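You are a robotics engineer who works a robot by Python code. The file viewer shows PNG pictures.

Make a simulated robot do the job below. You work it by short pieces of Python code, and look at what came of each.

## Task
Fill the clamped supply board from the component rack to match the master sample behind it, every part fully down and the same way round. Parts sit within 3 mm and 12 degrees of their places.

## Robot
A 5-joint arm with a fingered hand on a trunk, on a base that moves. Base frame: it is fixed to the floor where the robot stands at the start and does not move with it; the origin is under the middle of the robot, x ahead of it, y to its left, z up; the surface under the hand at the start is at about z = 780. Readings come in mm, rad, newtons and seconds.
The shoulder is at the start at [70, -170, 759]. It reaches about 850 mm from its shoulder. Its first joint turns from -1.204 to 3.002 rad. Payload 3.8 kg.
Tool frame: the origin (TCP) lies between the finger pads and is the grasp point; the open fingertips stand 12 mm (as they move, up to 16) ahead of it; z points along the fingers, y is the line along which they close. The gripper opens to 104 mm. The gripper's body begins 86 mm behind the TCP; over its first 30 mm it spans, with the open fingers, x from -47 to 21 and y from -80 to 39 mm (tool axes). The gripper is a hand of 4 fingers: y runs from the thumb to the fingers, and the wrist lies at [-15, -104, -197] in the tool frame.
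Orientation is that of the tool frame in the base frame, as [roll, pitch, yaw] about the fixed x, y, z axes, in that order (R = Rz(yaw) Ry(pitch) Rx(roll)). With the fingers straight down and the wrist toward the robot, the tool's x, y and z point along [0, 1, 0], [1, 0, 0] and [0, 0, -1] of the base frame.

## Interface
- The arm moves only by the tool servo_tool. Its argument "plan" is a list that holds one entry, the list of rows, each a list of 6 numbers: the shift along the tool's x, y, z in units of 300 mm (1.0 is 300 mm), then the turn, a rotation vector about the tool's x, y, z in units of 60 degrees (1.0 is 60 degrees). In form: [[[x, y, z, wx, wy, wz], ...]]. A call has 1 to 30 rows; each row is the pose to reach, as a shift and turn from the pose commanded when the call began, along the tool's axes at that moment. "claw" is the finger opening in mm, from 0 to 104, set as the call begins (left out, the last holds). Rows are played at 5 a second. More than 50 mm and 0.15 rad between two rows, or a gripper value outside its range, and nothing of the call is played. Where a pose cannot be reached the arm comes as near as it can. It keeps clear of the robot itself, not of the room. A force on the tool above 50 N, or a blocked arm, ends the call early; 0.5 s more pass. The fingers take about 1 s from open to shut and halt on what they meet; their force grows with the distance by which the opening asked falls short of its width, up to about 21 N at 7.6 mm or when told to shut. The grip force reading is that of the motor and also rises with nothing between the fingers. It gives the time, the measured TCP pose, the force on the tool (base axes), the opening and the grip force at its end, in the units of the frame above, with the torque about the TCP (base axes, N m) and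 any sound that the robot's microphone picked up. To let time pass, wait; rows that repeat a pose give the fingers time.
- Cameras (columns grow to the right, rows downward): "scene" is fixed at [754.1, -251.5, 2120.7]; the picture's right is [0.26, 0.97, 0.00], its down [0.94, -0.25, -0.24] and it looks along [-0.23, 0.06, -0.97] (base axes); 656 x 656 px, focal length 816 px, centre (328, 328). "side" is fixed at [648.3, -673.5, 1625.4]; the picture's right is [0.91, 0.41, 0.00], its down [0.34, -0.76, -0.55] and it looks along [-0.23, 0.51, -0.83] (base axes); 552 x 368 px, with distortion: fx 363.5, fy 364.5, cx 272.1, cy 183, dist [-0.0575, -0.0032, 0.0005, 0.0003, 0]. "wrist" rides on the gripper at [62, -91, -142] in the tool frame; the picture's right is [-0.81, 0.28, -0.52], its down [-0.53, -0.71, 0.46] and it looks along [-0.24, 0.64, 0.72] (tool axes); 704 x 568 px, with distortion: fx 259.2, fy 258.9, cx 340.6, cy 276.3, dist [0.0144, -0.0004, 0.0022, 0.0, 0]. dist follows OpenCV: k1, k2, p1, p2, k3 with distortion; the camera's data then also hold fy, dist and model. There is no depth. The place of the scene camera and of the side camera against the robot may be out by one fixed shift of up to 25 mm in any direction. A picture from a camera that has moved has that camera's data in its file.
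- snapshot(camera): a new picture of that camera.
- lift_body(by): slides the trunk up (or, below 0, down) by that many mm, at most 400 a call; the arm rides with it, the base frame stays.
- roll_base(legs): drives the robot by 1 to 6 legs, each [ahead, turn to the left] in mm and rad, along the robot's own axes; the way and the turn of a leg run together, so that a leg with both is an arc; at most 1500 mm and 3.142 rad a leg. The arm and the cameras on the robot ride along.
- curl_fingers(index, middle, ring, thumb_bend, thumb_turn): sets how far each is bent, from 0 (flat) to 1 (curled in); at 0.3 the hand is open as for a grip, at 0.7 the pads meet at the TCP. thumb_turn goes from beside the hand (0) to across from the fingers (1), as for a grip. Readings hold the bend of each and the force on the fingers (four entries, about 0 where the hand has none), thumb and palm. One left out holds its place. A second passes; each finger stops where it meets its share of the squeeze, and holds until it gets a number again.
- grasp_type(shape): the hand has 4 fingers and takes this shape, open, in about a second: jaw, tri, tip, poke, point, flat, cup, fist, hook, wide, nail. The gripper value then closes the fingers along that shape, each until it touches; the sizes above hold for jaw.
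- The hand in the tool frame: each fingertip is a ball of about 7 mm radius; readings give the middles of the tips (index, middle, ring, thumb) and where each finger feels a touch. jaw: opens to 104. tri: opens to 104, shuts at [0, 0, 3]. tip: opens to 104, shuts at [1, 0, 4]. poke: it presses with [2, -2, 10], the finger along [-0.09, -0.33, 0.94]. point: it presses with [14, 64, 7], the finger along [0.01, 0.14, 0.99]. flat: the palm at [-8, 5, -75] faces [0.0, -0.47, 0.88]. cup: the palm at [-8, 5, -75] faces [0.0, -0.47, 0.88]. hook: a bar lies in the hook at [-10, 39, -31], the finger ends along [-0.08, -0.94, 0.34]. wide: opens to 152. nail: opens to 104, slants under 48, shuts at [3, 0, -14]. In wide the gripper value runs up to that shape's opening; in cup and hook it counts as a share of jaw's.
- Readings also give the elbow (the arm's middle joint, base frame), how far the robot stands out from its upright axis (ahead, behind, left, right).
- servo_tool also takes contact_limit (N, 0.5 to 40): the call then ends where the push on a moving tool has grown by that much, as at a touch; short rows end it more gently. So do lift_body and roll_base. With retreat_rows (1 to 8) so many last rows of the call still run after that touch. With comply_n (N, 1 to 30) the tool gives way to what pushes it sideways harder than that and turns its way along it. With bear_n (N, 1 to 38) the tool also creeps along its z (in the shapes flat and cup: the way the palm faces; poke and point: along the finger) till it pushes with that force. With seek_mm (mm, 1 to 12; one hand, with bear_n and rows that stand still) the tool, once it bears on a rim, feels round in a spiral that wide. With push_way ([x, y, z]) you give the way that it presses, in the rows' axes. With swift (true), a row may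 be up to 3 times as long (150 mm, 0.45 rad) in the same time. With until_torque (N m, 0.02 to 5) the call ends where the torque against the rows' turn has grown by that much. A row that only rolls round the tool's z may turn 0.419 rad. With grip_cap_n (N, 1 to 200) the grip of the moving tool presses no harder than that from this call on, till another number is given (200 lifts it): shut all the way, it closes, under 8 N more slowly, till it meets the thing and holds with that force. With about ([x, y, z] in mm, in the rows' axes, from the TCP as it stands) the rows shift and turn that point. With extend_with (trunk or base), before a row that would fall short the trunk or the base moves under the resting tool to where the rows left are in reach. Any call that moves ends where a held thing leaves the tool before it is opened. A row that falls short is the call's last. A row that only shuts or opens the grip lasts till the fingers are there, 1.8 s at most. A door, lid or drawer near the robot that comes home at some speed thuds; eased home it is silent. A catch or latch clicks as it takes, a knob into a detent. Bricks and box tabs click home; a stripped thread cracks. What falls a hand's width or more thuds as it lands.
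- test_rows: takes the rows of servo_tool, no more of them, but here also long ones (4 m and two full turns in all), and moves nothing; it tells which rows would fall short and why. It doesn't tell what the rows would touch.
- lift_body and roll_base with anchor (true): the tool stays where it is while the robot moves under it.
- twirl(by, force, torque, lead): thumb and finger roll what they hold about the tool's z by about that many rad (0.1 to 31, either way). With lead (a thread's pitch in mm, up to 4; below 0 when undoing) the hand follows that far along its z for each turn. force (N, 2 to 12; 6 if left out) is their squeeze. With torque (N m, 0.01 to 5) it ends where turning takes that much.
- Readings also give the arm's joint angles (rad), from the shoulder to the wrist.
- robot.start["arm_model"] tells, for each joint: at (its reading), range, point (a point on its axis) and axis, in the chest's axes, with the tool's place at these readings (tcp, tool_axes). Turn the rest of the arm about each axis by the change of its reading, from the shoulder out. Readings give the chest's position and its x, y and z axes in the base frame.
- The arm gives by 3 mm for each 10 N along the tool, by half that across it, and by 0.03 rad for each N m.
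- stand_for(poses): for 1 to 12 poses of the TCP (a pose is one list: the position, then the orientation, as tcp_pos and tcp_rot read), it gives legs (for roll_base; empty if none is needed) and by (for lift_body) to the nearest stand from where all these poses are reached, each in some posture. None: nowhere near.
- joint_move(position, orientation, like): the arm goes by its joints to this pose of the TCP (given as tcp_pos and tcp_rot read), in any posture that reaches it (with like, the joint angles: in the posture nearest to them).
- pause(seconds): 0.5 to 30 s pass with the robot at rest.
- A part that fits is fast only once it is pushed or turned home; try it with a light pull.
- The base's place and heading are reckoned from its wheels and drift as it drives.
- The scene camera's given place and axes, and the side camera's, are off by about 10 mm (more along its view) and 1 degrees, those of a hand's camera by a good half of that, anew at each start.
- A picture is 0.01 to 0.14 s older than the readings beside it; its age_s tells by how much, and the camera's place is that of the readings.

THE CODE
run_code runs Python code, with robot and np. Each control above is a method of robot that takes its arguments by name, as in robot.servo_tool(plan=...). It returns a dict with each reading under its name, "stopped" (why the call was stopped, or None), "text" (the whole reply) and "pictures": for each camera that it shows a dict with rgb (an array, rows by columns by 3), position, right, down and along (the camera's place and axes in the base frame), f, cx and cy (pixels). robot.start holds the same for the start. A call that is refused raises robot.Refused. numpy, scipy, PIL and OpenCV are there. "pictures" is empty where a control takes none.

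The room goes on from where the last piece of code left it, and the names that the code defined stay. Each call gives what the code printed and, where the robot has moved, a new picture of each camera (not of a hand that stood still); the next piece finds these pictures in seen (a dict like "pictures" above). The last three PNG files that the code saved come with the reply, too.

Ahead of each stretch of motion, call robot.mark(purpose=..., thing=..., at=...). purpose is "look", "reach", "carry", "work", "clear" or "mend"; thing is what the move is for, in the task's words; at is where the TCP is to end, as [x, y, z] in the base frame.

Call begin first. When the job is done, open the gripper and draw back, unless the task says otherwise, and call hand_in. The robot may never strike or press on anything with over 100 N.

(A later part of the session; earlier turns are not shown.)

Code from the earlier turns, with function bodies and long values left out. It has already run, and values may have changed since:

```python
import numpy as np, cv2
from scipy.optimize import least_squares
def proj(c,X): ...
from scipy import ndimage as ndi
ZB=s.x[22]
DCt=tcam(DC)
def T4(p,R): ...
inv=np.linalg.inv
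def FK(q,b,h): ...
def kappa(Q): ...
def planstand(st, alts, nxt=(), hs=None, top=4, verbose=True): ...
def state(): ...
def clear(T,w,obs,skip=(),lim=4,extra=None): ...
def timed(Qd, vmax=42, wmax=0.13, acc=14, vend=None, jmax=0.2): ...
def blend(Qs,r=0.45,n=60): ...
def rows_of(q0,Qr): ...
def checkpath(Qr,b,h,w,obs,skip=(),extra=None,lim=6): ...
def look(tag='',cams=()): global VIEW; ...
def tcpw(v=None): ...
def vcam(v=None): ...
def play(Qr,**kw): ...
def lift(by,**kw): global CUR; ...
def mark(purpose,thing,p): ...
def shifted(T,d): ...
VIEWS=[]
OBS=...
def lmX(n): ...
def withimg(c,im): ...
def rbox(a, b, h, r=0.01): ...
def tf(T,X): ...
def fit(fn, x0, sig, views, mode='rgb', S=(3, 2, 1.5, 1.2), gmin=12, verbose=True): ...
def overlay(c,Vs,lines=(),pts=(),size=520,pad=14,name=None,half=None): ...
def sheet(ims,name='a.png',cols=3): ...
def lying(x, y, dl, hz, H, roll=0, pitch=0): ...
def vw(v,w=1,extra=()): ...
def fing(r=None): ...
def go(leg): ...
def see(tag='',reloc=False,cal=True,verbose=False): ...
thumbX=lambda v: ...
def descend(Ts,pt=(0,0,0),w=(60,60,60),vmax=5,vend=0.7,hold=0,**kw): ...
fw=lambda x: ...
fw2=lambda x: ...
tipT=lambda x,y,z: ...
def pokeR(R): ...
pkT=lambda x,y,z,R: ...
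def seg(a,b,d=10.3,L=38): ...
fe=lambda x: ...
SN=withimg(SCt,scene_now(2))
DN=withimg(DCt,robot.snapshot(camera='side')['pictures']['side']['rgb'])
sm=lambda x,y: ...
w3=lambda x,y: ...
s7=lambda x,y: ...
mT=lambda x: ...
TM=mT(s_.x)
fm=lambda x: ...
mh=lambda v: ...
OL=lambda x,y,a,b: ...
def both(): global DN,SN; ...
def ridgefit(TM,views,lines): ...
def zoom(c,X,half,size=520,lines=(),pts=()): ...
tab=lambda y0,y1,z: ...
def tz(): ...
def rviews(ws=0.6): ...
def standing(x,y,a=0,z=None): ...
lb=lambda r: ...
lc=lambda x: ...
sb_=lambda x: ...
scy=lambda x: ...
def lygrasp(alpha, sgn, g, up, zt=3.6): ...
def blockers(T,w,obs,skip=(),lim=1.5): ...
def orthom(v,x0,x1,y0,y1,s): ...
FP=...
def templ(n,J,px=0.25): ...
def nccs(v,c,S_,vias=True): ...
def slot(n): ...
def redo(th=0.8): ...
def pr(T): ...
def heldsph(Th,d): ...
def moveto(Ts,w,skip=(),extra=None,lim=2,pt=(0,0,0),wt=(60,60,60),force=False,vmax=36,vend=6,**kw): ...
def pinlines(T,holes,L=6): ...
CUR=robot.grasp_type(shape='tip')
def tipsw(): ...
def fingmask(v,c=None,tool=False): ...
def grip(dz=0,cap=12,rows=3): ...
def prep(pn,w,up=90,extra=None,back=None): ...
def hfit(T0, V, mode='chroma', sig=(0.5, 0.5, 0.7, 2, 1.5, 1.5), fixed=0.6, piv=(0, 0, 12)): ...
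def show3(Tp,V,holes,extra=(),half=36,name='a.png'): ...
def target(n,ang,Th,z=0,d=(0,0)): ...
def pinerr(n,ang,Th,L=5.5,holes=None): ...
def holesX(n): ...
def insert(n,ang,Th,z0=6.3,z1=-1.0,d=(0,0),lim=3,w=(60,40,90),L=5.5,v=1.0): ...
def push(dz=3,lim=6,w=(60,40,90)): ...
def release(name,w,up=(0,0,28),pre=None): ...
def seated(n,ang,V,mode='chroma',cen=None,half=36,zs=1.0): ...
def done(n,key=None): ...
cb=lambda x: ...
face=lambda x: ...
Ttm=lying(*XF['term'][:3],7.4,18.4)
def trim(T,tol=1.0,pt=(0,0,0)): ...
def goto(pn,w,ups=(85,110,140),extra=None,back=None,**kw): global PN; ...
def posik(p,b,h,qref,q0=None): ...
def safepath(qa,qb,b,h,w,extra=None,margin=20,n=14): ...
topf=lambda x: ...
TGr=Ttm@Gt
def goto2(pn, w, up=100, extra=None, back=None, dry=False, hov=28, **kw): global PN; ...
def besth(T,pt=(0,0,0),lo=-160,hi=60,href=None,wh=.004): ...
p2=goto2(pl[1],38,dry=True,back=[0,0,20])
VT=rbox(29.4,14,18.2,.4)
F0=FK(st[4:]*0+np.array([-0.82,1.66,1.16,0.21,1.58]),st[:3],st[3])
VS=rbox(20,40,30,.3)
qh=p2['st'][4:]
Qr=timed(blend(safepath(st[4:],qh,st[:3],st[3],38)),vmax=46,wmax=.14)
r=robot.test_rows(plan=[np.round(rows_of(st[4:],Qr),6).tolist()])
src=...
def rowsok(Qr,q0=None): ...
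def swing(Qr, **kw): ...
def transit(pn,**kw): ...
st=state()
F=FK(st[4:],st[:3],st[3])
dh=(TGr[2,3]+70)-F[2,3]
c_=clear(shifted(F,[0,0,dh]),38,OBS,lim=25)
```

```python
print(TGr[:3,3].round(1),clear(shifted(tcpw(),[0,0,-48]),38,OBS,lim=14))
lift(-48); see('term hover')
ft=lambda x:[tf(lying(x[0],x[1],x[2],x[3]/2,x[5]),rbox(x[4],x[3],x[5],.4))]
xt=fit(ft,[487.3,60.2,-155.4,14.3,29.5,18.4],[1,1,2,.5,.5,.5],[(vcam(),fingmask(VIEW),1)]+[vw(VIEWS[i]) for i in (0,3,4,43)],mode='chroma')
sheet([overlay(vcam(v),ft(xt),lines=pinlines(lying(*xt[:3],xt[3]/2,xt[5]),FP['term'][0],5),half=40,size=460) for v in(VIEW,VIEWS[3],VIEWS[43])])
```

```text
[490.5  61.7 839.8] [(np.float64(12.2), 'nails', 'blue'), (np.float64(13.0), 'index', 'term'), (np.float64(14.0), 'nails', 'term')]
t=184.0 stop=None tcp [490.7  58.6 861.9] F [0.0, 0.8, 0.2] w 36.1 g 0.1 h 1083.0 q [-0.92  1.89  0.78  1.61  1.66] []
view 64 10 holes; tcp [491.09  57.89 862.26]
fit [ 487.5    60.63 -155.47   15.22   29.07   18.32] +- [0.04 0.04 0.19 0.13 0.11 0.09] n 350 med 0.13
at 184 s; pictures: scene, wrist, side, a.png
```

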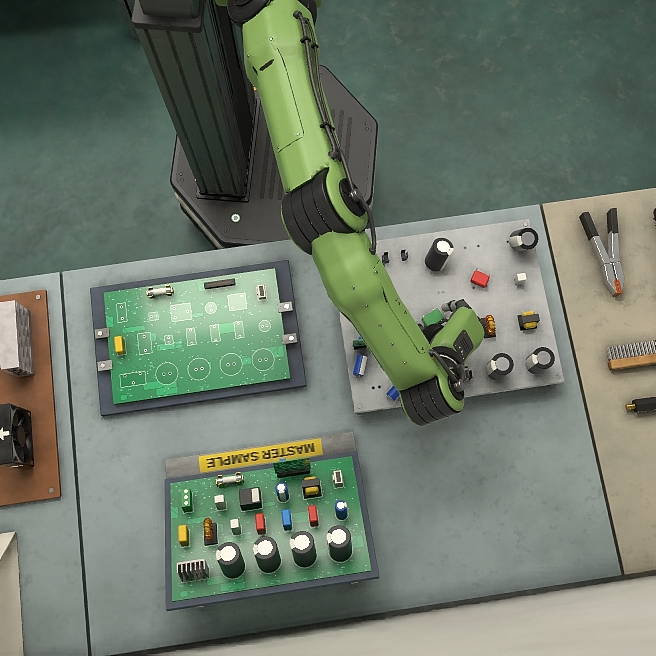

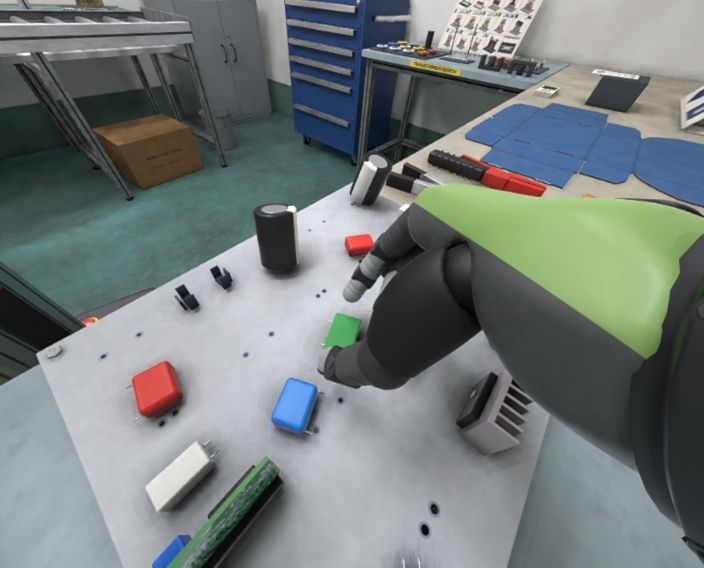

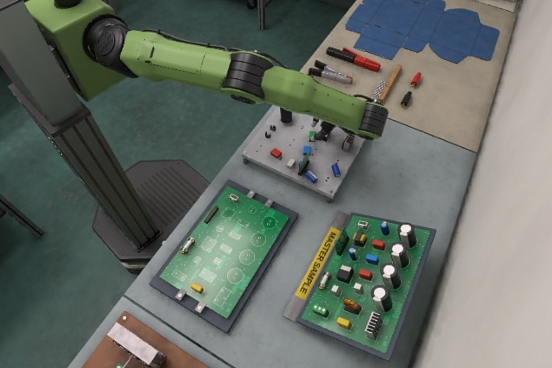

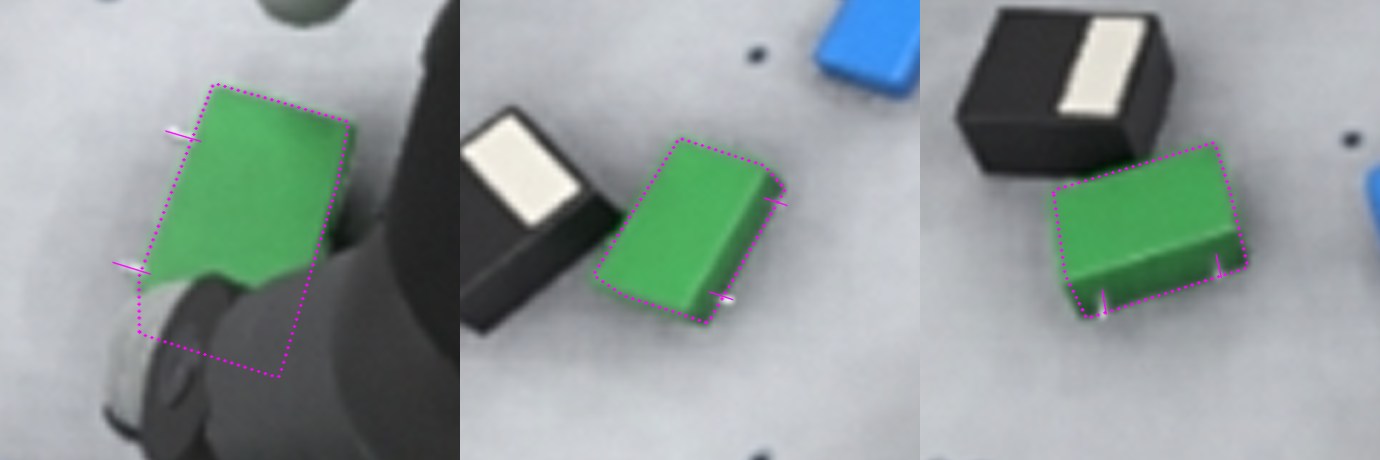

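```python
Ttm=lying(487.5,60.63,-155.47,7.5,18.5); VT=rbox(29.3,14.6,18.4,.4); Gt=lygrasp(28,-1,11,2.2); TGr=Ttm@Gt
print(clear(TGr,38,OBS,skip=('term',),lim=6))
descend([shifted(TGr,[0,0,14]),TGr],pt=(0,0,3.6),vend=1,contact_limit=3.5)
see('term pregrasp'); tipsw(); print((inv(Ttm)@tcpw()).round(2)[:3],Gt[:3,3].round(2))
```

```text
[(np.float64(0.6), 'nails', 'rack'), (np.float64(2.3), 'thumb', 'rack'), (np.float64(2.5), 'index', 'rack'), (np.float64(2.8), 'ring', 'relay'), (np.float64(5.1), 'middle', 'relay'), (np.float64(5.4), 'thumb', 'blue')]
goal err [-0. -0.  0.] deg [ 0. -0. -0.] q [-0.94  1.89  0.83  1.51  1.63]
t=185.9 stop=None tcp [489.8  62.1 839. ] F [1.5, -0.4, 1.5] w 36.1 g 0.0 h 1083.0 q [-0.94  1.88  0.84  1.51  1.63] []
  ff [0.1, 0.1, 0.0, 0.1, 2.3, 0.0] tips [0.0, 25.3, 4.3] [0.1, -27.8, 3.3] touch [None, None, None, [-5.8, -29.3, 11.7]] meanF None
view 65 9 holes; tcp [490.17  62.32 839.3 ]
tips [[477.8, 84.5, 8.9], [500.2, 36.4, 9.8]]
[[ 0.   -1.   -0.   -0.43]
 [-0.47 -0.    0.88 -5.18]
 [-0.88 -0.   -0.47 12.39]] [ 0.   -5.38 12.69]
at 186 s; pictures: scene, wrist, side
```

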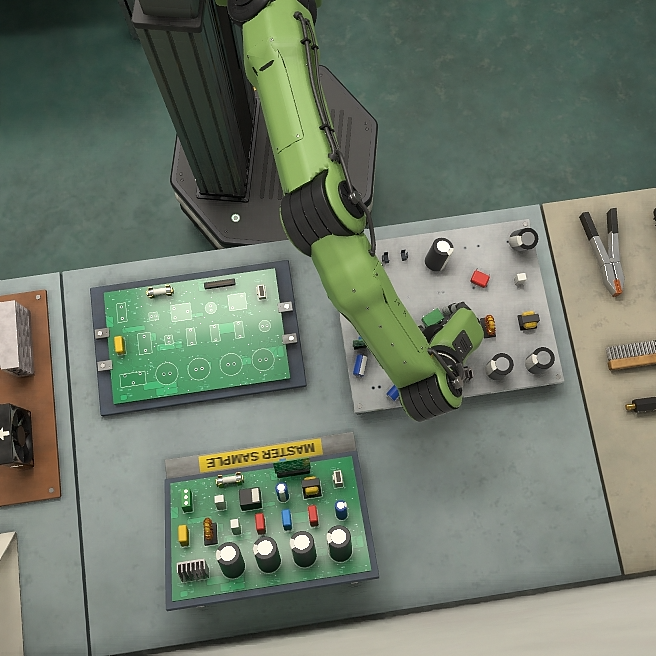

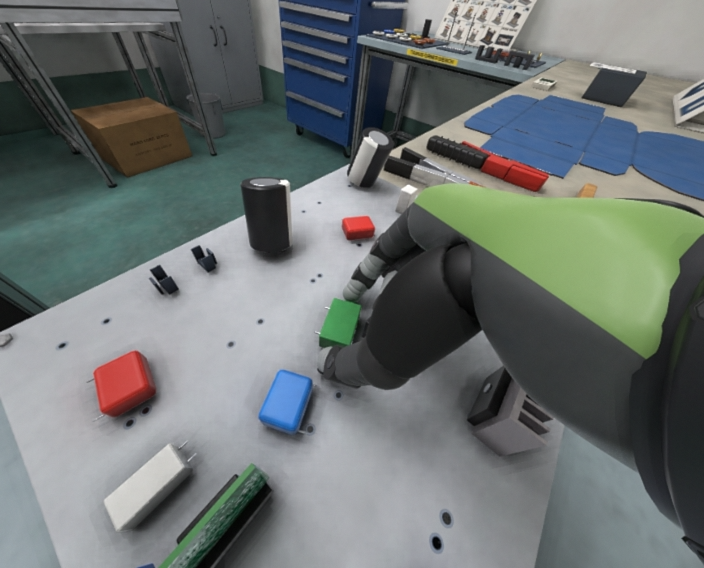

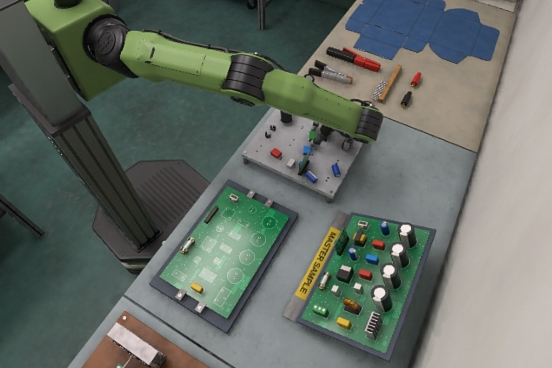

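```python
grip(0.4); see('term gripped'); tipsw()
g_=lambda x:lying(x[0],x[1],x[2],7.5+x[3],18.5,x[4],x[5])
x=fit(lambda x:[tf(g_(x),VT)],[487.5,60.63,-155.47,0,0,0],[1,1,2,.2,.7,.7],[(vcam(),fingmask(VIEW),1)],mode='chroma')
Tr=g_(x); TH_=inv(tcpw())@Tr; print(inv(TH_).round(2)[:3]); HS_=heldsph(TH_,(30,14,19)); OBS.pop('term',None)
overlay(vcam(),[tf(Tr,VT)],lines=pinlines(Tr,FP['term'][0],5),half=36,name='a.png')
TP=standing(*slot('term'),180,ZB)@inv(TH_); print(clear(TP,30,OBS,lim=8))
Tra=lying(427,-43.1,-101.2,6.5,20.5); Ga=lygrasp(52,1,12,2.8)
pl=planstand(state(),[pr(TP)],[[pr(Tra@Ga)]],top=5)
```

```text
t=187.2 stop=None tcp [489.9  61.7 838.7] F [-0.3, 0.3, -0.4] w 27.9 g 5.6 h 1082.9 q [-0.94  1.88  0.83  1.51  1.63] []
  ff [5.4, 0.0, 0.0, 0.0, 5.5, 0.1] tips [0.0, 20.7, 3.9] [0.9, -20.7, 3.4] touch [[0.5, 15.7, 4.4], None, None, [-0.2, -15.0, 3.2]] meanF [-0.55, -0.53, 0.64]
view 66 11 holes; tcp [490.44  62.16 838.94]
tips [[480.2, 80.2, 8.9], [496.9, 42.3, 9.7]]
fit [ 489.25   59.58 -155.34    4.07    0.08    1.2 ] +- [0.65 1.   0.35 1.63 0.7  1.1 ] n 68 med 0.07
[[-0.   -1.   -0.   -1.85]
 [-0.49 -0.    0.87 -0.72]
 [-0.87  0.   -0.49 11.42]]
[(np.float64(1.6), 'thumb', 'board'), (np.float64(1.8), 'nails', 'board'), (np.float64(2.1), 'index', 'board'), (np.float64(5.3), 'thumb', 'fuseB')]
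c=7.79 alt0 leg -79,14.3 base -132,-237,91 h 1363 q [-0.98  0.63  1.35 -1.43  1.53] k 1.9 kz 1.6 e 0.00
c=8.09 alt0 leg -43,30.1 base -123,-202,107 h 1403 q [-0.94  0.39  0.9  -1.09  1.65] k 1.5 kz 1.1 e 0.00
c=8.14 alt0 leg -155,19.9 base -133,-313,97 h 1403 q [-0.78  0.57  1.17 -1.44  1.47] k 1.9 kz 1.7 e 0.00
c=8.64 alt0 leg -107,2.4 base -146,-264,79 h 1323 q [-0.9   0.81  1.59 -1.64  1.39] k 2.3 kz 2.1 e 0.00
c=9.18 alt0 leg -162,28.0 base -122,-320,105 h 1443 q [-0.69  0.46  0.86 -1.27  1.52] k 1.8 kz 1.6 e 0.00
at 187 s; pictures: scene, wrist, side, a.png
```

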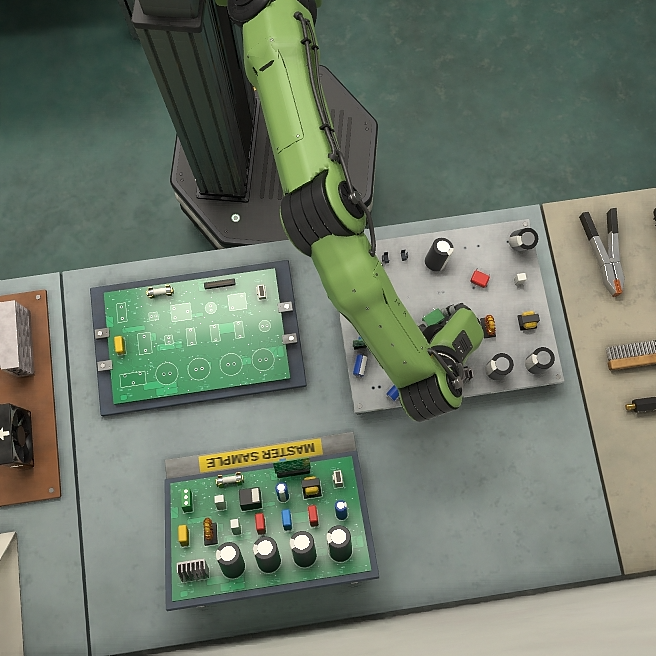

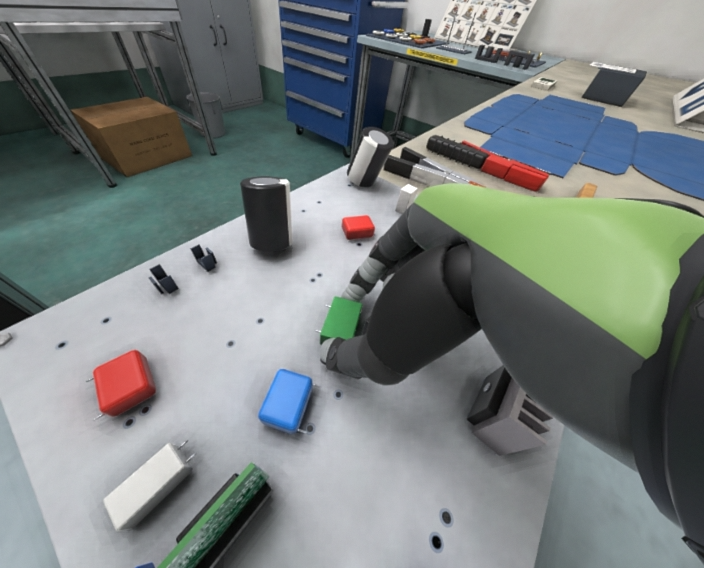

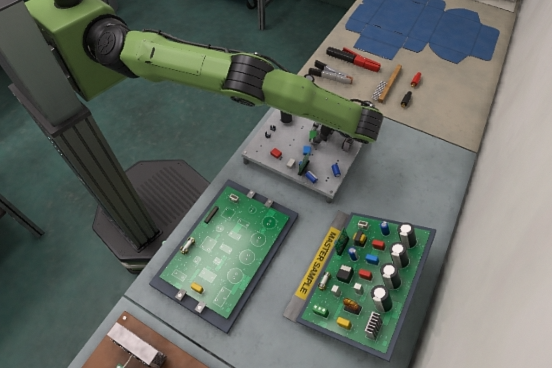

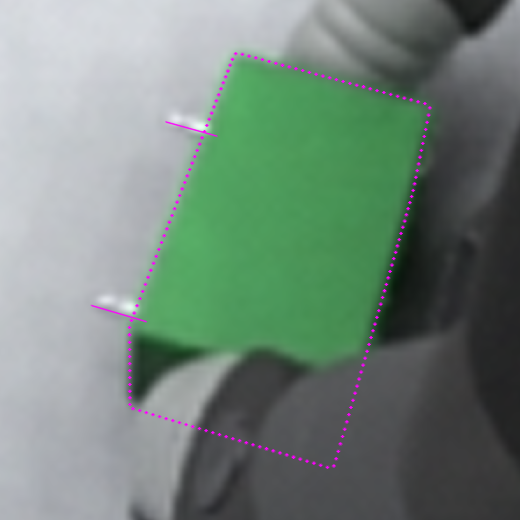

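```python
src='''
def pinoff(c,Tp,holes,zs=(-1.6,-4.0),R=3.5):
    # where the pins really lie across their direction, in px; returns (point, normal, offset, contrast)
    g=c['rgb'].astype(np.float32); out=[]
    for a,b in holes:
        P=tf(Tp,[[a,b,z] for z in np.linspace(*zs,7)]); u=proj(c,P); d=u[-1]-u[0]; d/=np.linalg.norm(d); n=np.array([-d[1],d[0]]); ss=np.arange(-R-3,R+3.01,.1)
        U=(u[:,None]+ss[None,:,None]*n).astype(np.float32); pf=cv2.remap(g,U[...,0],U[...,1],cv2.INTER_CUBIC).mean(0)
        r=np.linalg.norm(pf[17:-17]-(pf[:-34]+pf[34:])/2,axis=1); r=ndi.gaussian_filter1d(r,2); s_=ss[17:-17]; r[np.abs(s_)>R]=0; k=np.argmax(r)
        out.append(([a,b,np.mean(zs)],n,u.mean(0)+n*s_[k],s_[k],r[k]))
    return out
'''
exec(src); open('lib7.py','a').write(src)
g_=lambda x:lying(x[0],x[1],x[2],7.5,x[5])
ft=lambda x:[tf(g_(x),rbox(x[4],x[3],x[5],.4))]
x=fit(ft,[487.5,60.63,-155.47,14.6,29.6,18.5],[1,1,2,.3,.5,.5],[(vcam(),fingmask(VIEW),1)],mode='chroma')
Tr=g_(x); print([(round(o[3],2),round(o[4])) for o in pinoff(vcam(),Tr,FP['term'][0])])
x0=fit(ft,[487.5,60.63,-155.47,14.6,29.6,18.5],[1,1,2,.3,.5,.5],[(vcam(VIEWS[65]),fingmask(VIEWS[65]),1)],mode='chroma'); print([(round(o[3],2),round(o[4])) for o in pinoff(vcam(VIEWS[65]),g_(x0),FP['term'][0])])
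sheet([overlay(vcam(),ft(x),lines=pinlines(Tr,FP['term'][0],5),half=36),overlay(vcam(VIEWS[65]),ft(x0),lines=pinlines(g_(x0),FP['term'][0],5),half=36)])
```

```text
fit [ 487.79   61.83 -155.17   14.63   29.8    19.29] +- [0.14 0.25 0.32 0.3  0.5  0.13] n 68 med 0.08
[(np.float64(0.4), 88), (np.float64(0.7), 83)]
fit [ 487.78   60.78 -155.33   14.6    29.72   19.14] +- [0.13 0.23 0.32 0.3  0.45 0.11] n 78 med 0.07
[(np.float64(0.6), 90), (np.float64(0.3), 98)]
at 187 s; pictures: a.png
```

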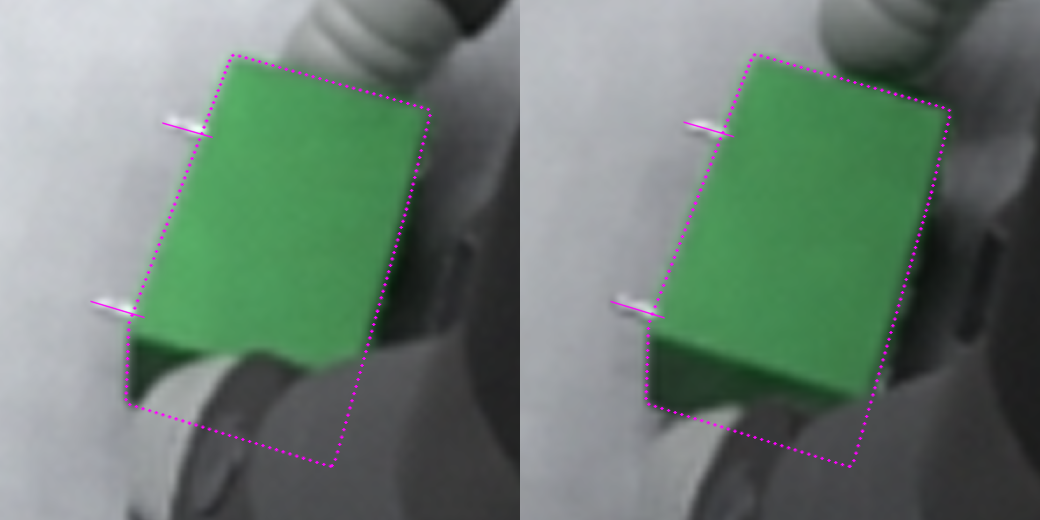

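```python
s_=open('lib7.py').read(); i=s_.index('def safepath'); j=s_.find('\ndef ',i+5); src=s_[i:j].replace("np.clip(zf-h-p[:,2],0,None)*4,","np.clip(zf-h-p[:,2],0,None)*4,np.clip(0.3-kappa(Q[1:-1])[2],0,None)*260,")
exec(src); open('lib7.py','a').write('\n'+src+'\n')
VT=rbox(29.8,14.4,19.3,.4); TH_=inv(tcpw())@Tr; print(inv(TH_).round(2)[:3]); HS_=heldsph(TH_,(30,14,19))
TP=standing(*slot('term'),180,ZB)@inv(TH_); print(clear(TP,30,OBS,lim=8))
pl=planstand(state(),[pr(TP)],[[pr(Tra@Ga)]],top=4)
pn=pl[2]; print(prep(pn,28,up=60,extra=HS_,back=[0,0,45])); st=state()
for q,sv in zip(pn['Qr'],kappa(pn['Qr'])[2]): print(FK(q,st[:3],st[3]+pn['dh'])[:3,3].round(),q.round(2),sv.round(2))
```

```text
[[-0.   -1.   -0.    0.81]
 [-0.47 -0.    0.88 -4.83]
 [-0.88  0.   -0.47 12.19]]
[(np.float64(2.4), 'thumb', 'board'), (np.float64(2.7), 'nails', 'board'), (np.float64(3.0), 'index', 'board'), (np.float64(3.8), 'thumb', 'fuseB')]
c=7.76 alt0 leg -72,16.3 base -130,-231,93 h 1363 q [-0.99  0.61  1.34 -1.43  1.54] k 1.9 kz 1.5 e 0.00
c=8.02 alt0 leg -45,30.3 base -122,-204,107 h 1403 q [-0.93  0.39  0.91 -1.13  1.64] k 1.5 kz 1.1 e 0.00
c=8.55 alt0 leg -77,4.5 base -139,-235,81 h 1323 q [-0.98  0.78  1.58 -1.6   1.45] k 2.2 kz 2.0 e 0.00
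c=9.32 alt0 leg -54,-6.1 base -139,-211,71 h 1283 q [-1.    0.94  1.76 -1.7   1.39] k 2.6 kz 2.3 e 0.00
rows 29 dh 240 arm path ({}, (105, 'rack')) min sv 0.15 drive ({}, (112, 'socket'), -124) end [ 394. -441.  873.] []
True
[ 493.   63. 1077.] [-0.93  1.88  0.84  1.49  1.63] 0.6
[ 503.   69. 1072.] [-0.91  1.86  0.85  1.43  1.62] 0.6
[ 519.   78. 1065.] [-0.88  1.83  0.86  1.33  1.6 ] 0.6
[ 540.   89. 1055.] [-0.83  1.8   0.88  1.19  1.58] 0.58
[ 562.   99. 1046.] [-0.79  1.76  0.92  1.04  1.55] 0.56
[ 583.  108. 1036.] [-0.75  1.71  0.96  0.88  1.52] 0.54
[ 603.  115. 1026.] [-0.7   1.67  1.    0.71  1.48] 0.51
[ 622.  120. 1017.] [-0.66  1.62  1.06  0.53  1.44] 0.48
[ 638.  121. 1008.] [-0.62  1.57  1.11  0.34  1.4 ] 0.44
[651. 119. 998.] [-0.58  1.52  1.17  0.15  1.36] 0.37
[661. 114. 990.] [-0.54  1.47  1.23 -0.05  1.32] 0.3
[667. 104. 981.] [-0.5   1.42  1.29 -0.24  1.27] 0.24
[670.  90. 973.] [-0.47  1.37  1.35 -0.44  1.24] 0.18
[667.  72. 965.] [-0.45  1.33  1.4  -0.63  1.21] 0.15
[661.  48. 957.] [-0.44  1.29  1.45 -0.82  1.19] 0.15
[650.  21. 950.] [-0.44  1.26  1.5  -1.    1.18] 0.18
[635. -12. 942.] [-0.47  1.23  1.55 -1.18  1.18] 0.22
[615. -51. 934.] [-0.52  1.21  1.6  -1.34  1.19] 0.27
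[594. -90. 926.] [-0.58  1.19  1.64 -1.47  1.22] 0.3
[ 572. -128.  918.] [-0.65  1.17  1.67 -1.58  1.24] 0.33
[ 550. -167.  911.] [-0.72  1.15  1.7  -1.66  1.28] 0.36
[ 527. -205.  904.] [-0.79  1.12  1.73 -1.72  1.31] 0.38
[ 503. -244.  898.] [-0.86  1.09  1.75 -1.77  1.35] 0.4
[ 479. -281.  891.] [-0.92  1.05  1.76 -1.8   1.39] 0.41
[ 454. -319.  885.] [-0.99  1.    1.77 -1.81  1.43] 0.42
[ 429. -355.  879.] [-1.04  0.95  1.77 -1.81  1.48] 0.43
[ 409. -383.  875.] [-1.09  0.91  1.77 -1.8   1.51] 0.44
[ 396. -400.  873.] [-1.11  0.89  1.77 -1.79  1.53] 0.44
[ 391. -407.  873.] [-1.12  0.88  1.76 -1.79  1.54] 0.44
at 187 s; pictures: none, as the robot has not moved
```

```python
q2s=np.arange(0.2,2.01,.1); q4s=np.arange(-1.8,1.81,.15)
for q3 in (0.8,1.2,1.6,2.0):
    G=np.array([[-.7,a,q3,b,1.4] for a in q2s for b in q4s]); sv=kappa(G)[2].reshape(len(q2s),-1)
    print('q3',q3); 
    for j in (8,10,12,14): print('  q4 %.2f min sv %.2f at q2 %.1f'%(q4s[j],sv[:,j].min(),q2s[sv[:,j].argmin()]),end=';')
    i,j=np.unravel_index(sv.argmin(),sv.shape); print(' MIN',sv.min().round(2),q2s[i].round(1),q4s[j].round(2))
for k in (1,):
    pn=pl[k]; print(prep(pn,28,up=55,extra=HS_,back=[0,0,45])); st=state()
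    for q,sv in zip(pn['Qr'][::2],kappa(pn['Qr'])[2][::2]): print(FK(q,st[:3],st[3]+pn['dh'])[:3,3].round(),q.round(2),sv.round(2))
    print(rowsok(pn['Qr'][:30]))
```

```text
q3 0.8
  q4 -0.60 min sv 0.08 at q2 1.5;  q4 -0.30 min sv 0.07 at q2 1.6;  q4 -0.00 min sv 0.21 at q2 1.8;  q4 0.30 min sv 0.22 at q2 0.2; MIN 0.01 1.6 -0.45
q3 1.2
  q4 -0.60 min sv 0.03 at q2 1.6;  q4 -0.30 min sv 0.17 at q2 1.6;  q4 -0.00 min sv 0.30 at q2 1.9;  q4 0.30 min sv 0.31 at q2 0.2; MIN 0.03 1.6 -0.6
q3 1.6
  q4 -0.60 min sv 0.13 at q2 1.6;  q4 -0.30 min sv 0.26 at q2 1.6;  q4 -0.00 min sv 0.38 at q2 2.0;  q4 0.30 min sv 0.38 at q2 0.2; MIN 0.02 1.6 -0.9
q3 2.0
  q4 -0.60 min sv 0.21 at q2 1.6;  q4 -0.30 min sv 0.33 at q2 1.7;  q4 -0.00 min sv 0.41 at q2 0.2;  q4 0.30 min sv 0.42 at q2 0.2; MIN 0.03 1.6 -1.05
rows 30 dh 320 arm path ({}, (120, 'fuseB')) min sv 0.15 drive ({('index', 'neighbour'): 16.7, ('nails', 'neighbour'): 16.0}, (120, 'socket'), -122) end [ 394. -441.  868.] []
False
[ 496.   56. 1156.] [-0.95  1.87  0.82  1.51  1.63] 0.6
[ 535.   18. 1137.] [-0.97  1.79  0.71  1.48  1.6 ] 0.62
[ 591.  -48. 1108.] [-1.01  1.67  0.57  1.38  1.55] 0.62
[ 641. -119. 1080.] [-1.03  1.56  0.48  1.21  1.49] 0.58
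[ 683. -193. 1052.] [-1.03  1.46  0.44  0.97  1.44] 0.5
[ 712. -266. 1027.] [-1.04  1.37  0.46  0.68  1.4 ] 0.39
[ 722. -336. 1002.] [-1.04  1.29  0.54  0.33  1.36] 0.27
[ 707. -400.  980.] [-1.05  1.2   0.66 -0.05  1.34] 0.17
[ 665. -458.  962.] [-1.04  1.11  0.79 -0.45  1.34] 0.16
[ 598. -510.  953.] [-1.03  1.    0.92 -0.83  1.35] 0.23
[ 518. -554.  949.] [-1.03  0.88  1.01 -1.14  1.39] 0.29
[ 433. -588.  944.] [-1.04  0.77  1.07 -1.34  1.46] 0.33
[ 347. -614.  929.] [-1.07  0.64  1.13 -1.43  1.54] 0.35
[ 263. -626.  895.] [-1.1   0.52  1.19 -1.38  1.63] 0.37
[ 210. -625.  871.] [-1.12  0.44  1.22 -1.32  1.69] 0.39
True
at 187 s; pictures: scene, wrist, side
```

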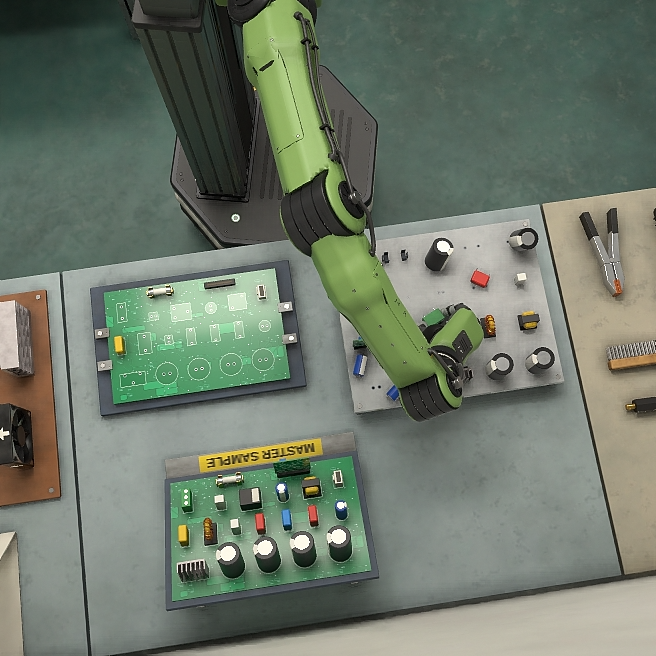

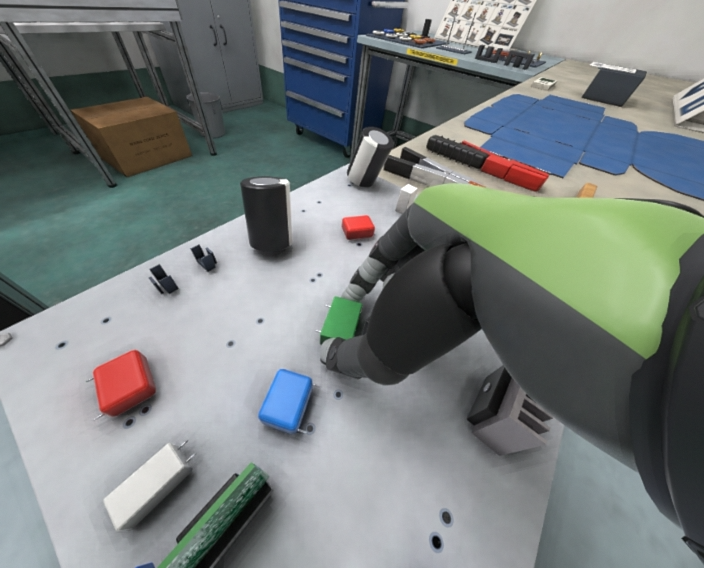

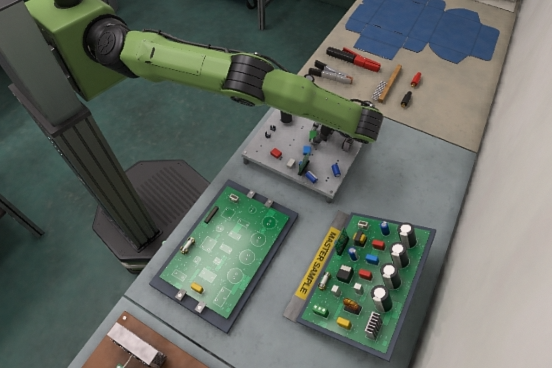

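```python
s_=open('lib7.py').read(); i=s_.rindex('def safepath'); j=s_.find('\ndef ',i+5); src=s_[i:j if j>0 else None].replace("np.clip(0.3-kappa(Q[1:-1])[2],0,None)*260","np.clip(0.24-kappa(Q[1:-1])[2],0,None)*900")
s1=open('lib1.py').read(); i=s1.index('def postcost'); j=s1.find('\ndef ',i+5); src+='\n'+s1[i:j].replace("return (","return (P_(-0.85-o[:,4])*8+")+'\n'
exec(src); open('lib7.py','a').write('\n'+src+'\n')
pl=planstand(state(),[pr(TP)],[[pr(Tra@Ga)]],top=5)
for pn in pl[:3]:
    ok=prep(pn,28,up=55,extra=HS_,back=[0,0,45]); st=state(); P_=np.array([FK(q,st[:3],st[3]+pn['dh'])[:3,3] for q in pn['Qr']]); print(ok,'len',np.linalg.norm(np.diff(P_,axis=0),axis=1).sum().round(),P_[::4].round().tolist(),pn['Qr'][-1].round(2))
```

```text
c=8.22 alt0 leg -133,21.9 base -129,-291,99 h 1403 q [-0.82  0.54  1.15 -1.42  1.5 ] k 1.8 kz 1.6 e 0.00
c=8.51 alt0 leg -114,13.5 base -137,-273,90 h 1363 q [-0.9   0.65  1.38 -1.53  1.46] k 2.0 kz 1.7 e 0.00
c=8.77 alt0 leg -127,4.2 base -149,-284,81 h 1323 q [-0.86  0.79  1.58 -1.69  1.36] k 2.3 kz 2.1 e 0.00
c=8.93 alt0 leg -33,32.3 base -122,-192,109 h 1403 q [-0.93  0.36  0.84 -1.06  1.66] k 1.5 kz 1.0 e 0.00
c=9.21 alt0 leg -184,28.1 base -121,-342,105 h 1443 q [-0.65  0.47  0.88 -1.34  1.49] k 1.8 kz 1.7 e 0.00
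rows 26 dh 320 arm path ({}, (125, 'socket')) min sv 0.19 drive ({}, (124, 'socket'), -124) end [ 394. -441.  868.] []
True len 944.0 [[495.0, 56.0, 1155.0], [587.0, -42.0, 1094.0], [677.0, -178.0, 1024.0], [703.0, -307.0, 965.0], [624.0, -403.0, 923.0], [458.0, -466.0, 890.0], [314.0, -492.0, 868.0]] [-1.    0.6   1.44 -1.57  1.58]
rows 31 dh 280 arm path ({}, (123, 'socket')) min sv 0.22 drive ({}, (123, 'socket'), -124) end [ 394. -441.  868.] []
True len 905.0 [[493.0, 65.0, 1116.0], [551.0, 137.0, 1082.0], [602.0, 179.0, 1048.0], [619.0, 156.0, 1040.0], [591.0, 31.0, 1047.0], [530.0, -132.0, 997.0], [455.0, -284.0, 929.0], [370.0, -423.0, 875.0]] [-1.07  0.74  1.62 -1.67  1.56]
rows 29 dh 240 arm path ({}, (102, 'rack')) min sv 0.21 drive ({}, (113, 'socket'), -124) end [ 394. -441.  868.] []
True len 768.0 [[492.0, 64.0, 1077.0], [542.0, 114.0, 1047.0], [597.0, 158.0, 1010.0], [620.0, 151.0, 975.0], [594.0, 58.0, 940.0], [530.0, -102.0, 907.0], [456.0, -262.0, 880.0], [406.0, -355.0, 868.0]] [-1.01  0.89  1.78 -1.84  1.45]
at 187 s; pictures: none, as the robot has not moved
```

```python
mark('carry','terminal block',TP[:3,3])
goto(pl[2],28,ups=(55,),extra=HS_,back=[0,0,45])
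TH1=hfit(TH_,VT,mode='rgb',piv=(0,0,10)); show3(tcpw()@TH1,VT,FP['term'][0],half=36); print([(round(o[3],2),round(o[4])) for o in pinoff(vcam(),tcpw()@TH1,FP['term'][0])])
```

```text
rows 29 dh 240 arm path ({}, (102, 'rack')) min sv 0.21 drive ({}, (113, 'socket'), -124) end [ 394. -441.  868.] []
t=190.5 stop=None tcp [ 490.8   61.7 1076.9] F [0.6, -0.3, -0.1] w 27.9 g 5.0 h 1319.5 q [-0.94  1.88  0.83  1.52  1.63] []
t=197.4 stop=None tcp [ 406.6 -352.1  865.7] F [-0.2, 0.1, -0.6] w 23.6 g 5.1 h 1323.6 q [-0.99  0.89  1.77 -1.83  1.45] []
t=199.3 stop=None tcp [ 392.9 -441.   865.1] F [-0.6, -0.2, 0.0] w 25.7 g 5.0 h 1324.0 q [-0.99  0.89  1.77 -1.83  1.45] []
base [-148.8 -284.7] 80.87
relocate score 11.2/17 shift [ 0.   -1.75] deg 0.0
view 67 30 holes; tcp [ 394.05 -438.88  865.61]
stand [-149. -284.] 81.1 planned [-149. -284.] 80.9
residual [ 0.  0. -0.]
fit [-0.1   1.41 -0.28  0.2  -0.72  2.61] +- [0.23 0.38 0.07 0.44 0.35 2.36] n 101 med 0.14
[(np.float64(3.5), 50), (np.float64(-3.4), 120)]
at 199 s; pictures: scene, wrist, side, a.png
```

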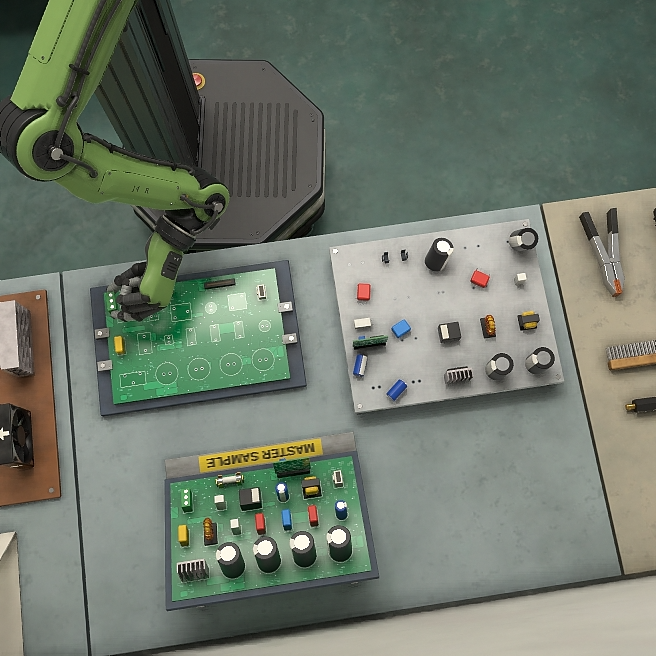

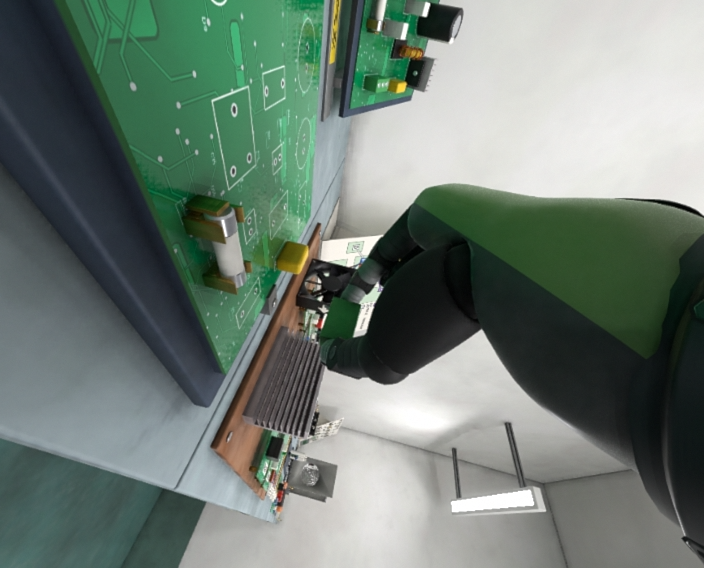

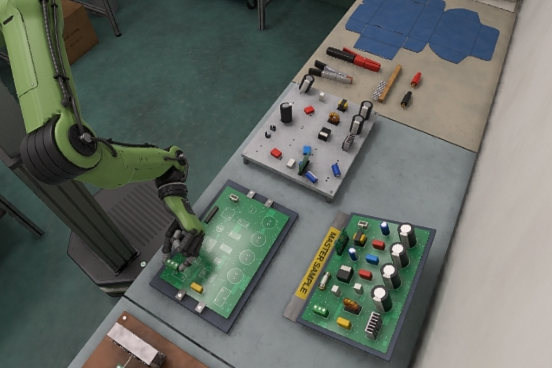

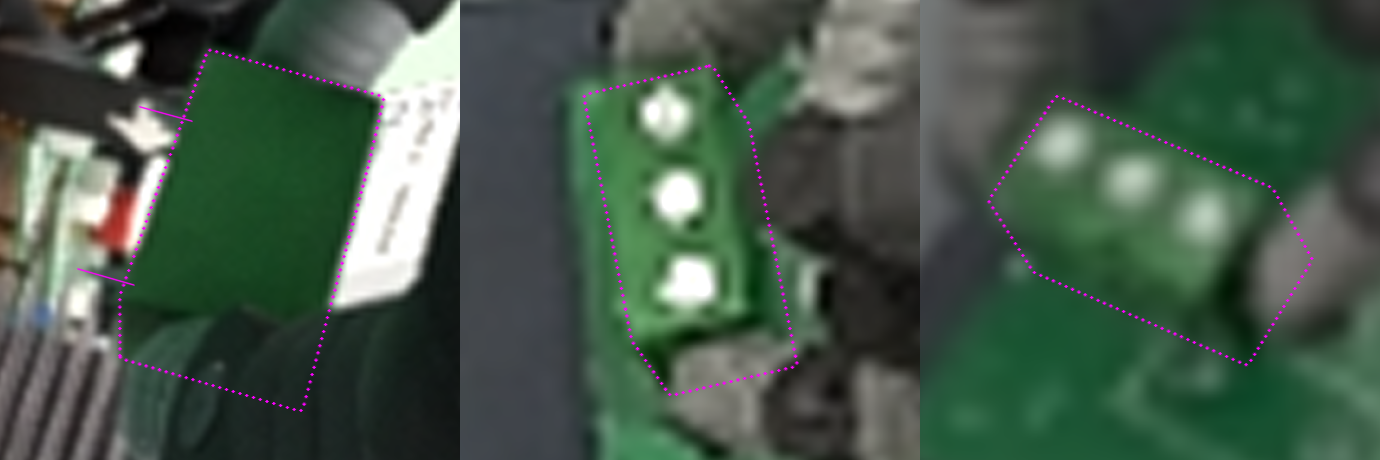

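```python
src='''
def blob(c,X,r=2.6,ch=2):
    u=proj(c,X)[0]; g=c['rgb'][...,ch].astype(float) if ch<3 else c['rgb'].astype(float).mean(2)
    for it in range(4):
        yy,xx=np.mgrid[int(u[1])-5:int(u[1])+7,int(u[0])-5:int(u[0])+7]; p=g[yy,xx]; w=np.clip(r+.5-np.hypot(xx-u[0],yy-u[1]),0,1); m=p[w>0]; t=np.clip(p-(m.min()*.55+m.max()*.45),0,None)*w; u=np.array([(t*xx).sum(),(t*yy).sum()])/t.sum()
    return u
def tri(cs,us,X0): return least_squares(lambda X:np.concatenate([proj(c,X)[0]-u for c,u in zip(cs,us)]),X0).x
def onz(c,u,z,X0): return np.r_[least_squares(lambda x:proj(c,np.r_[x,z])[0]-u,X0[:2]).x,z]
'''
exec(src); open('lib7.py','a').write(src)
Tp=tcpw()@TH_; Tm=TM@standing(*slot('term'),180,ZB); print(Tm[:3].round(2))
for nm,T_ in(('held',Tp),('master',Tm)):
    for a in(-9.5,0,9.5):
        X=tf(T_,[a,0,20])[0]; us=[blob(SN,X),blob(DN,X,2.0)]; print(nm,tf(inv(T_),tri([SN,DN],us,X))[0].round(2),tf(inv(T_),onz(SN,us[0],X[2],X))[0].round(2),tf(inv(T_),onz(DN,us[1],X[2],X))[0].round(2))
dd=np.mean([robot.snapshot(camera='side')['pictures']['side']['rgb'] for _ in range(6)],0).astype(np.uint8); D2=withimg(DCt,dd)
sheet([overlay(D2,[],pts=np.zeros((0,3)),lines=[tf(T_,[[0,0,10],[0,0,10.01]])],half=13,size=460) for T_ in(Tp,Tm)]+[overlay(SN,[],lines=[tf(Tm,[[0,0,10],[0,0,10.01]])],half=16,size=460)])
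```

```text
[[  -0.91    0.01   -0.42  385.27]
 [  -0.     -1.     -0.01 -373.21]
 [  -0.42   -0.01    0.91 1548.57]]
held [-10.17   0.42  20.11] [-10.14   0.44  19.93] [-10.     0.38  19.94]
held [-0.45  0.24 21.11] [-0.03  0.42 19.98] [ 0.19 -0.06 20.02]
held [ 9.26  0.35 21.93] [10.11  0.69 20.01] [10.16 -0.18 20.06]
master [-11.63   1.01  19.82] [-10.91   1.26  19.36] [-7.09 -1.74 21.1 ]
master [ 0.25  1.72 19.53] [-0.54  1.27 19.76] [-2.07  3.32 19.07]
master [10.66 -0.07 20.02] [ 8.33 -2.25 19.44] [15.02 -0.47 22.56]
at 199 s; pictures: a.png
```

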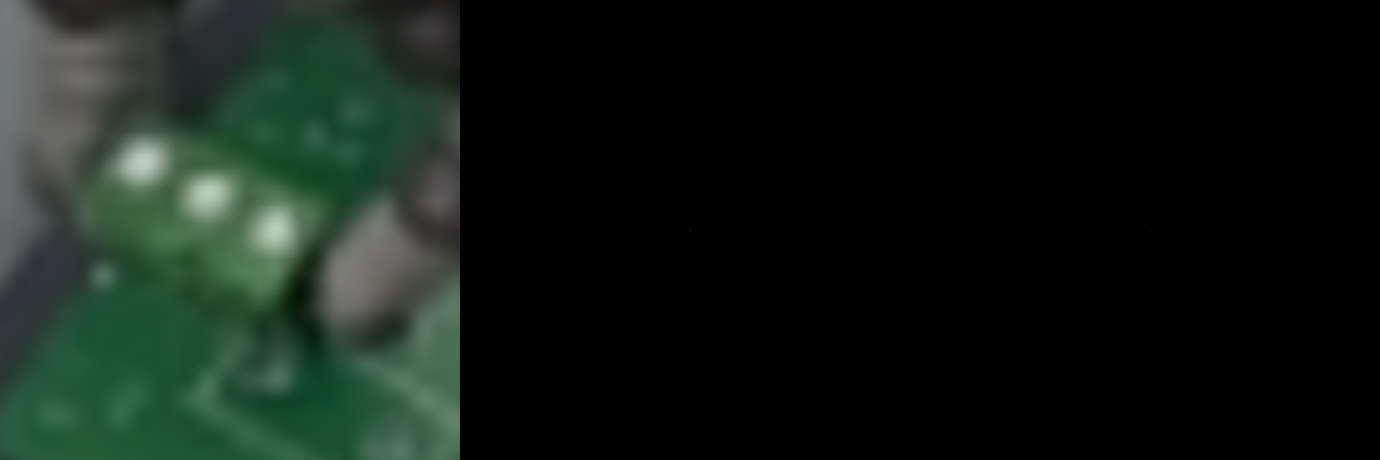

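```python
print(TM.round(2)); Tm=TM@standing(*slot('term'),180,0); print(Tm[:3,3], proj(DN,Tm[:3,3]))
cr=lambda im,x,y,h,s=460:cv2.resize(im[y-h:y+h,x-h:x+h],(s,s),interpolation=cv2.INTER_CUBIC)
gain=lambda im,g=1.6:np.clip(im.astype(float)*g,0,255).astype(np.uint8)
u=proj(DN,tf(Tp,[0,0,10]))[0].round().astype(int)
sheet([gain(cr(dd,u[0],u[1],13)),gain(cr(dd,320,312,13)),gain(cr(VIEW['c']['rgb'],380,80,30),1.2)])
```

```text
[[  0.91  -0.01  -0.42 361.54]
 [  0.     1.    -0.01  79.93]
 [  0.42   0.01   0.91 660.22]
 [  0.     0.     0.     1.  ]]
[ 722.408 -364.868  822.715] [[320.965 313.146]]
at 199 s; pictures: a.png
```

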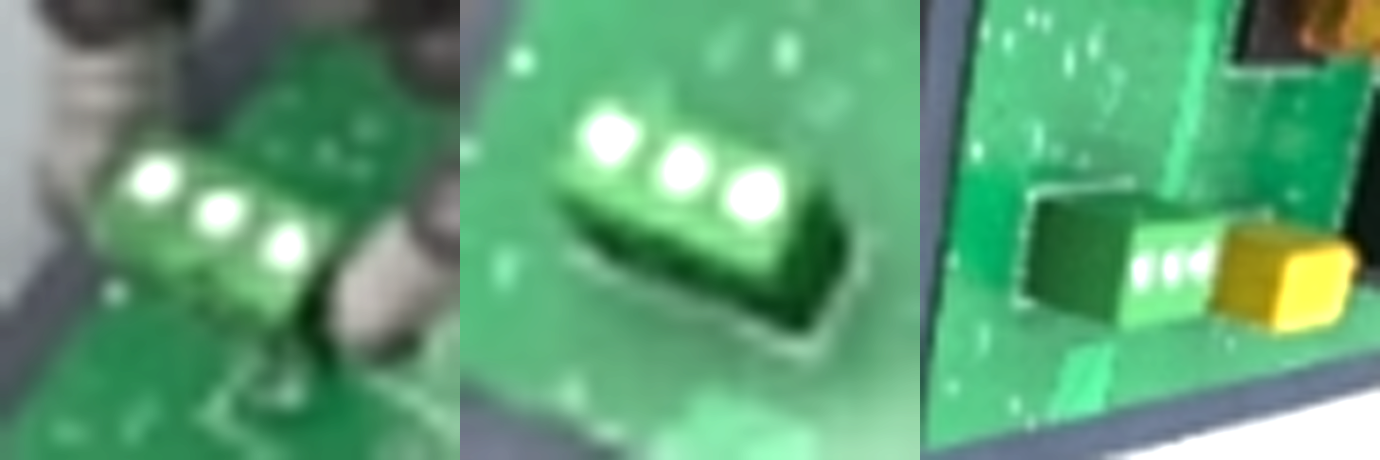

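```python
TH_=TH_@T4([0,.25,0],np.eye(3)); PP=tf(TH_,[0,0,-5])[0]
moveto([target('term',180,TH_,25),target('term',180,TH_,8.5)],27,extra=HS_,pt=PP,vend=3,vmax=24,skip=('board',))
see('term over'); both(); Tp=tcpw()@TH_; pinerr('term',180,TH_,L=5)
for a in(-10,0,10):
    X=tf(Tp,[a,0,20])[0]; us=[blob(SN,X),blob(DN,X,2.0)]; print(tf(inv(Tp),onz(SN,us[0],X[2],X))[0].round(2),tf(inv(Tp),onz(DN,us[1],X[2],X))[0].round(2))
print([(round(o[3],2),round(o[4])) for o in pinoff(vcam(),Tp,FP['term'][0])])
show3(Tp,VT,FP['term'][0],extra=np.array([lmX('b_term_0'),lmX('b_term_1')]),half=36)
```

```text
ori err [-0.4 -0.5  0.5] near {}
t=201.7 stop=None tcp [ 393.8 -440.   821.8] F [0.0, 0.0, -0.9] w 26.9 g 5.0 h 1325.0 q [-0.88  0.81  1.61 -1.71  1.37] []
view 68 11 holes; tcp [ 394.03 -440.54  821.41]
pin tips vs holes [[0.01, -0.19, 3.95], [0.01, -0.38, 3.77]] tilt/yaw [-0.4 -0.5  0.5]
[-10.74  -0.09  19.99] [-10.13  -0.31  20.  ]
[-0.67  0.07 19.99] [-0.56 -0.17 20.  ]
[ 9.46  0.35 19.99] [ 9.9   0.12 20.  ]
[(np.float64(-0.9), 45), (np.float64(2.5), 36)]
at 202 s; pictures: scene, wrist, side, a.png
```

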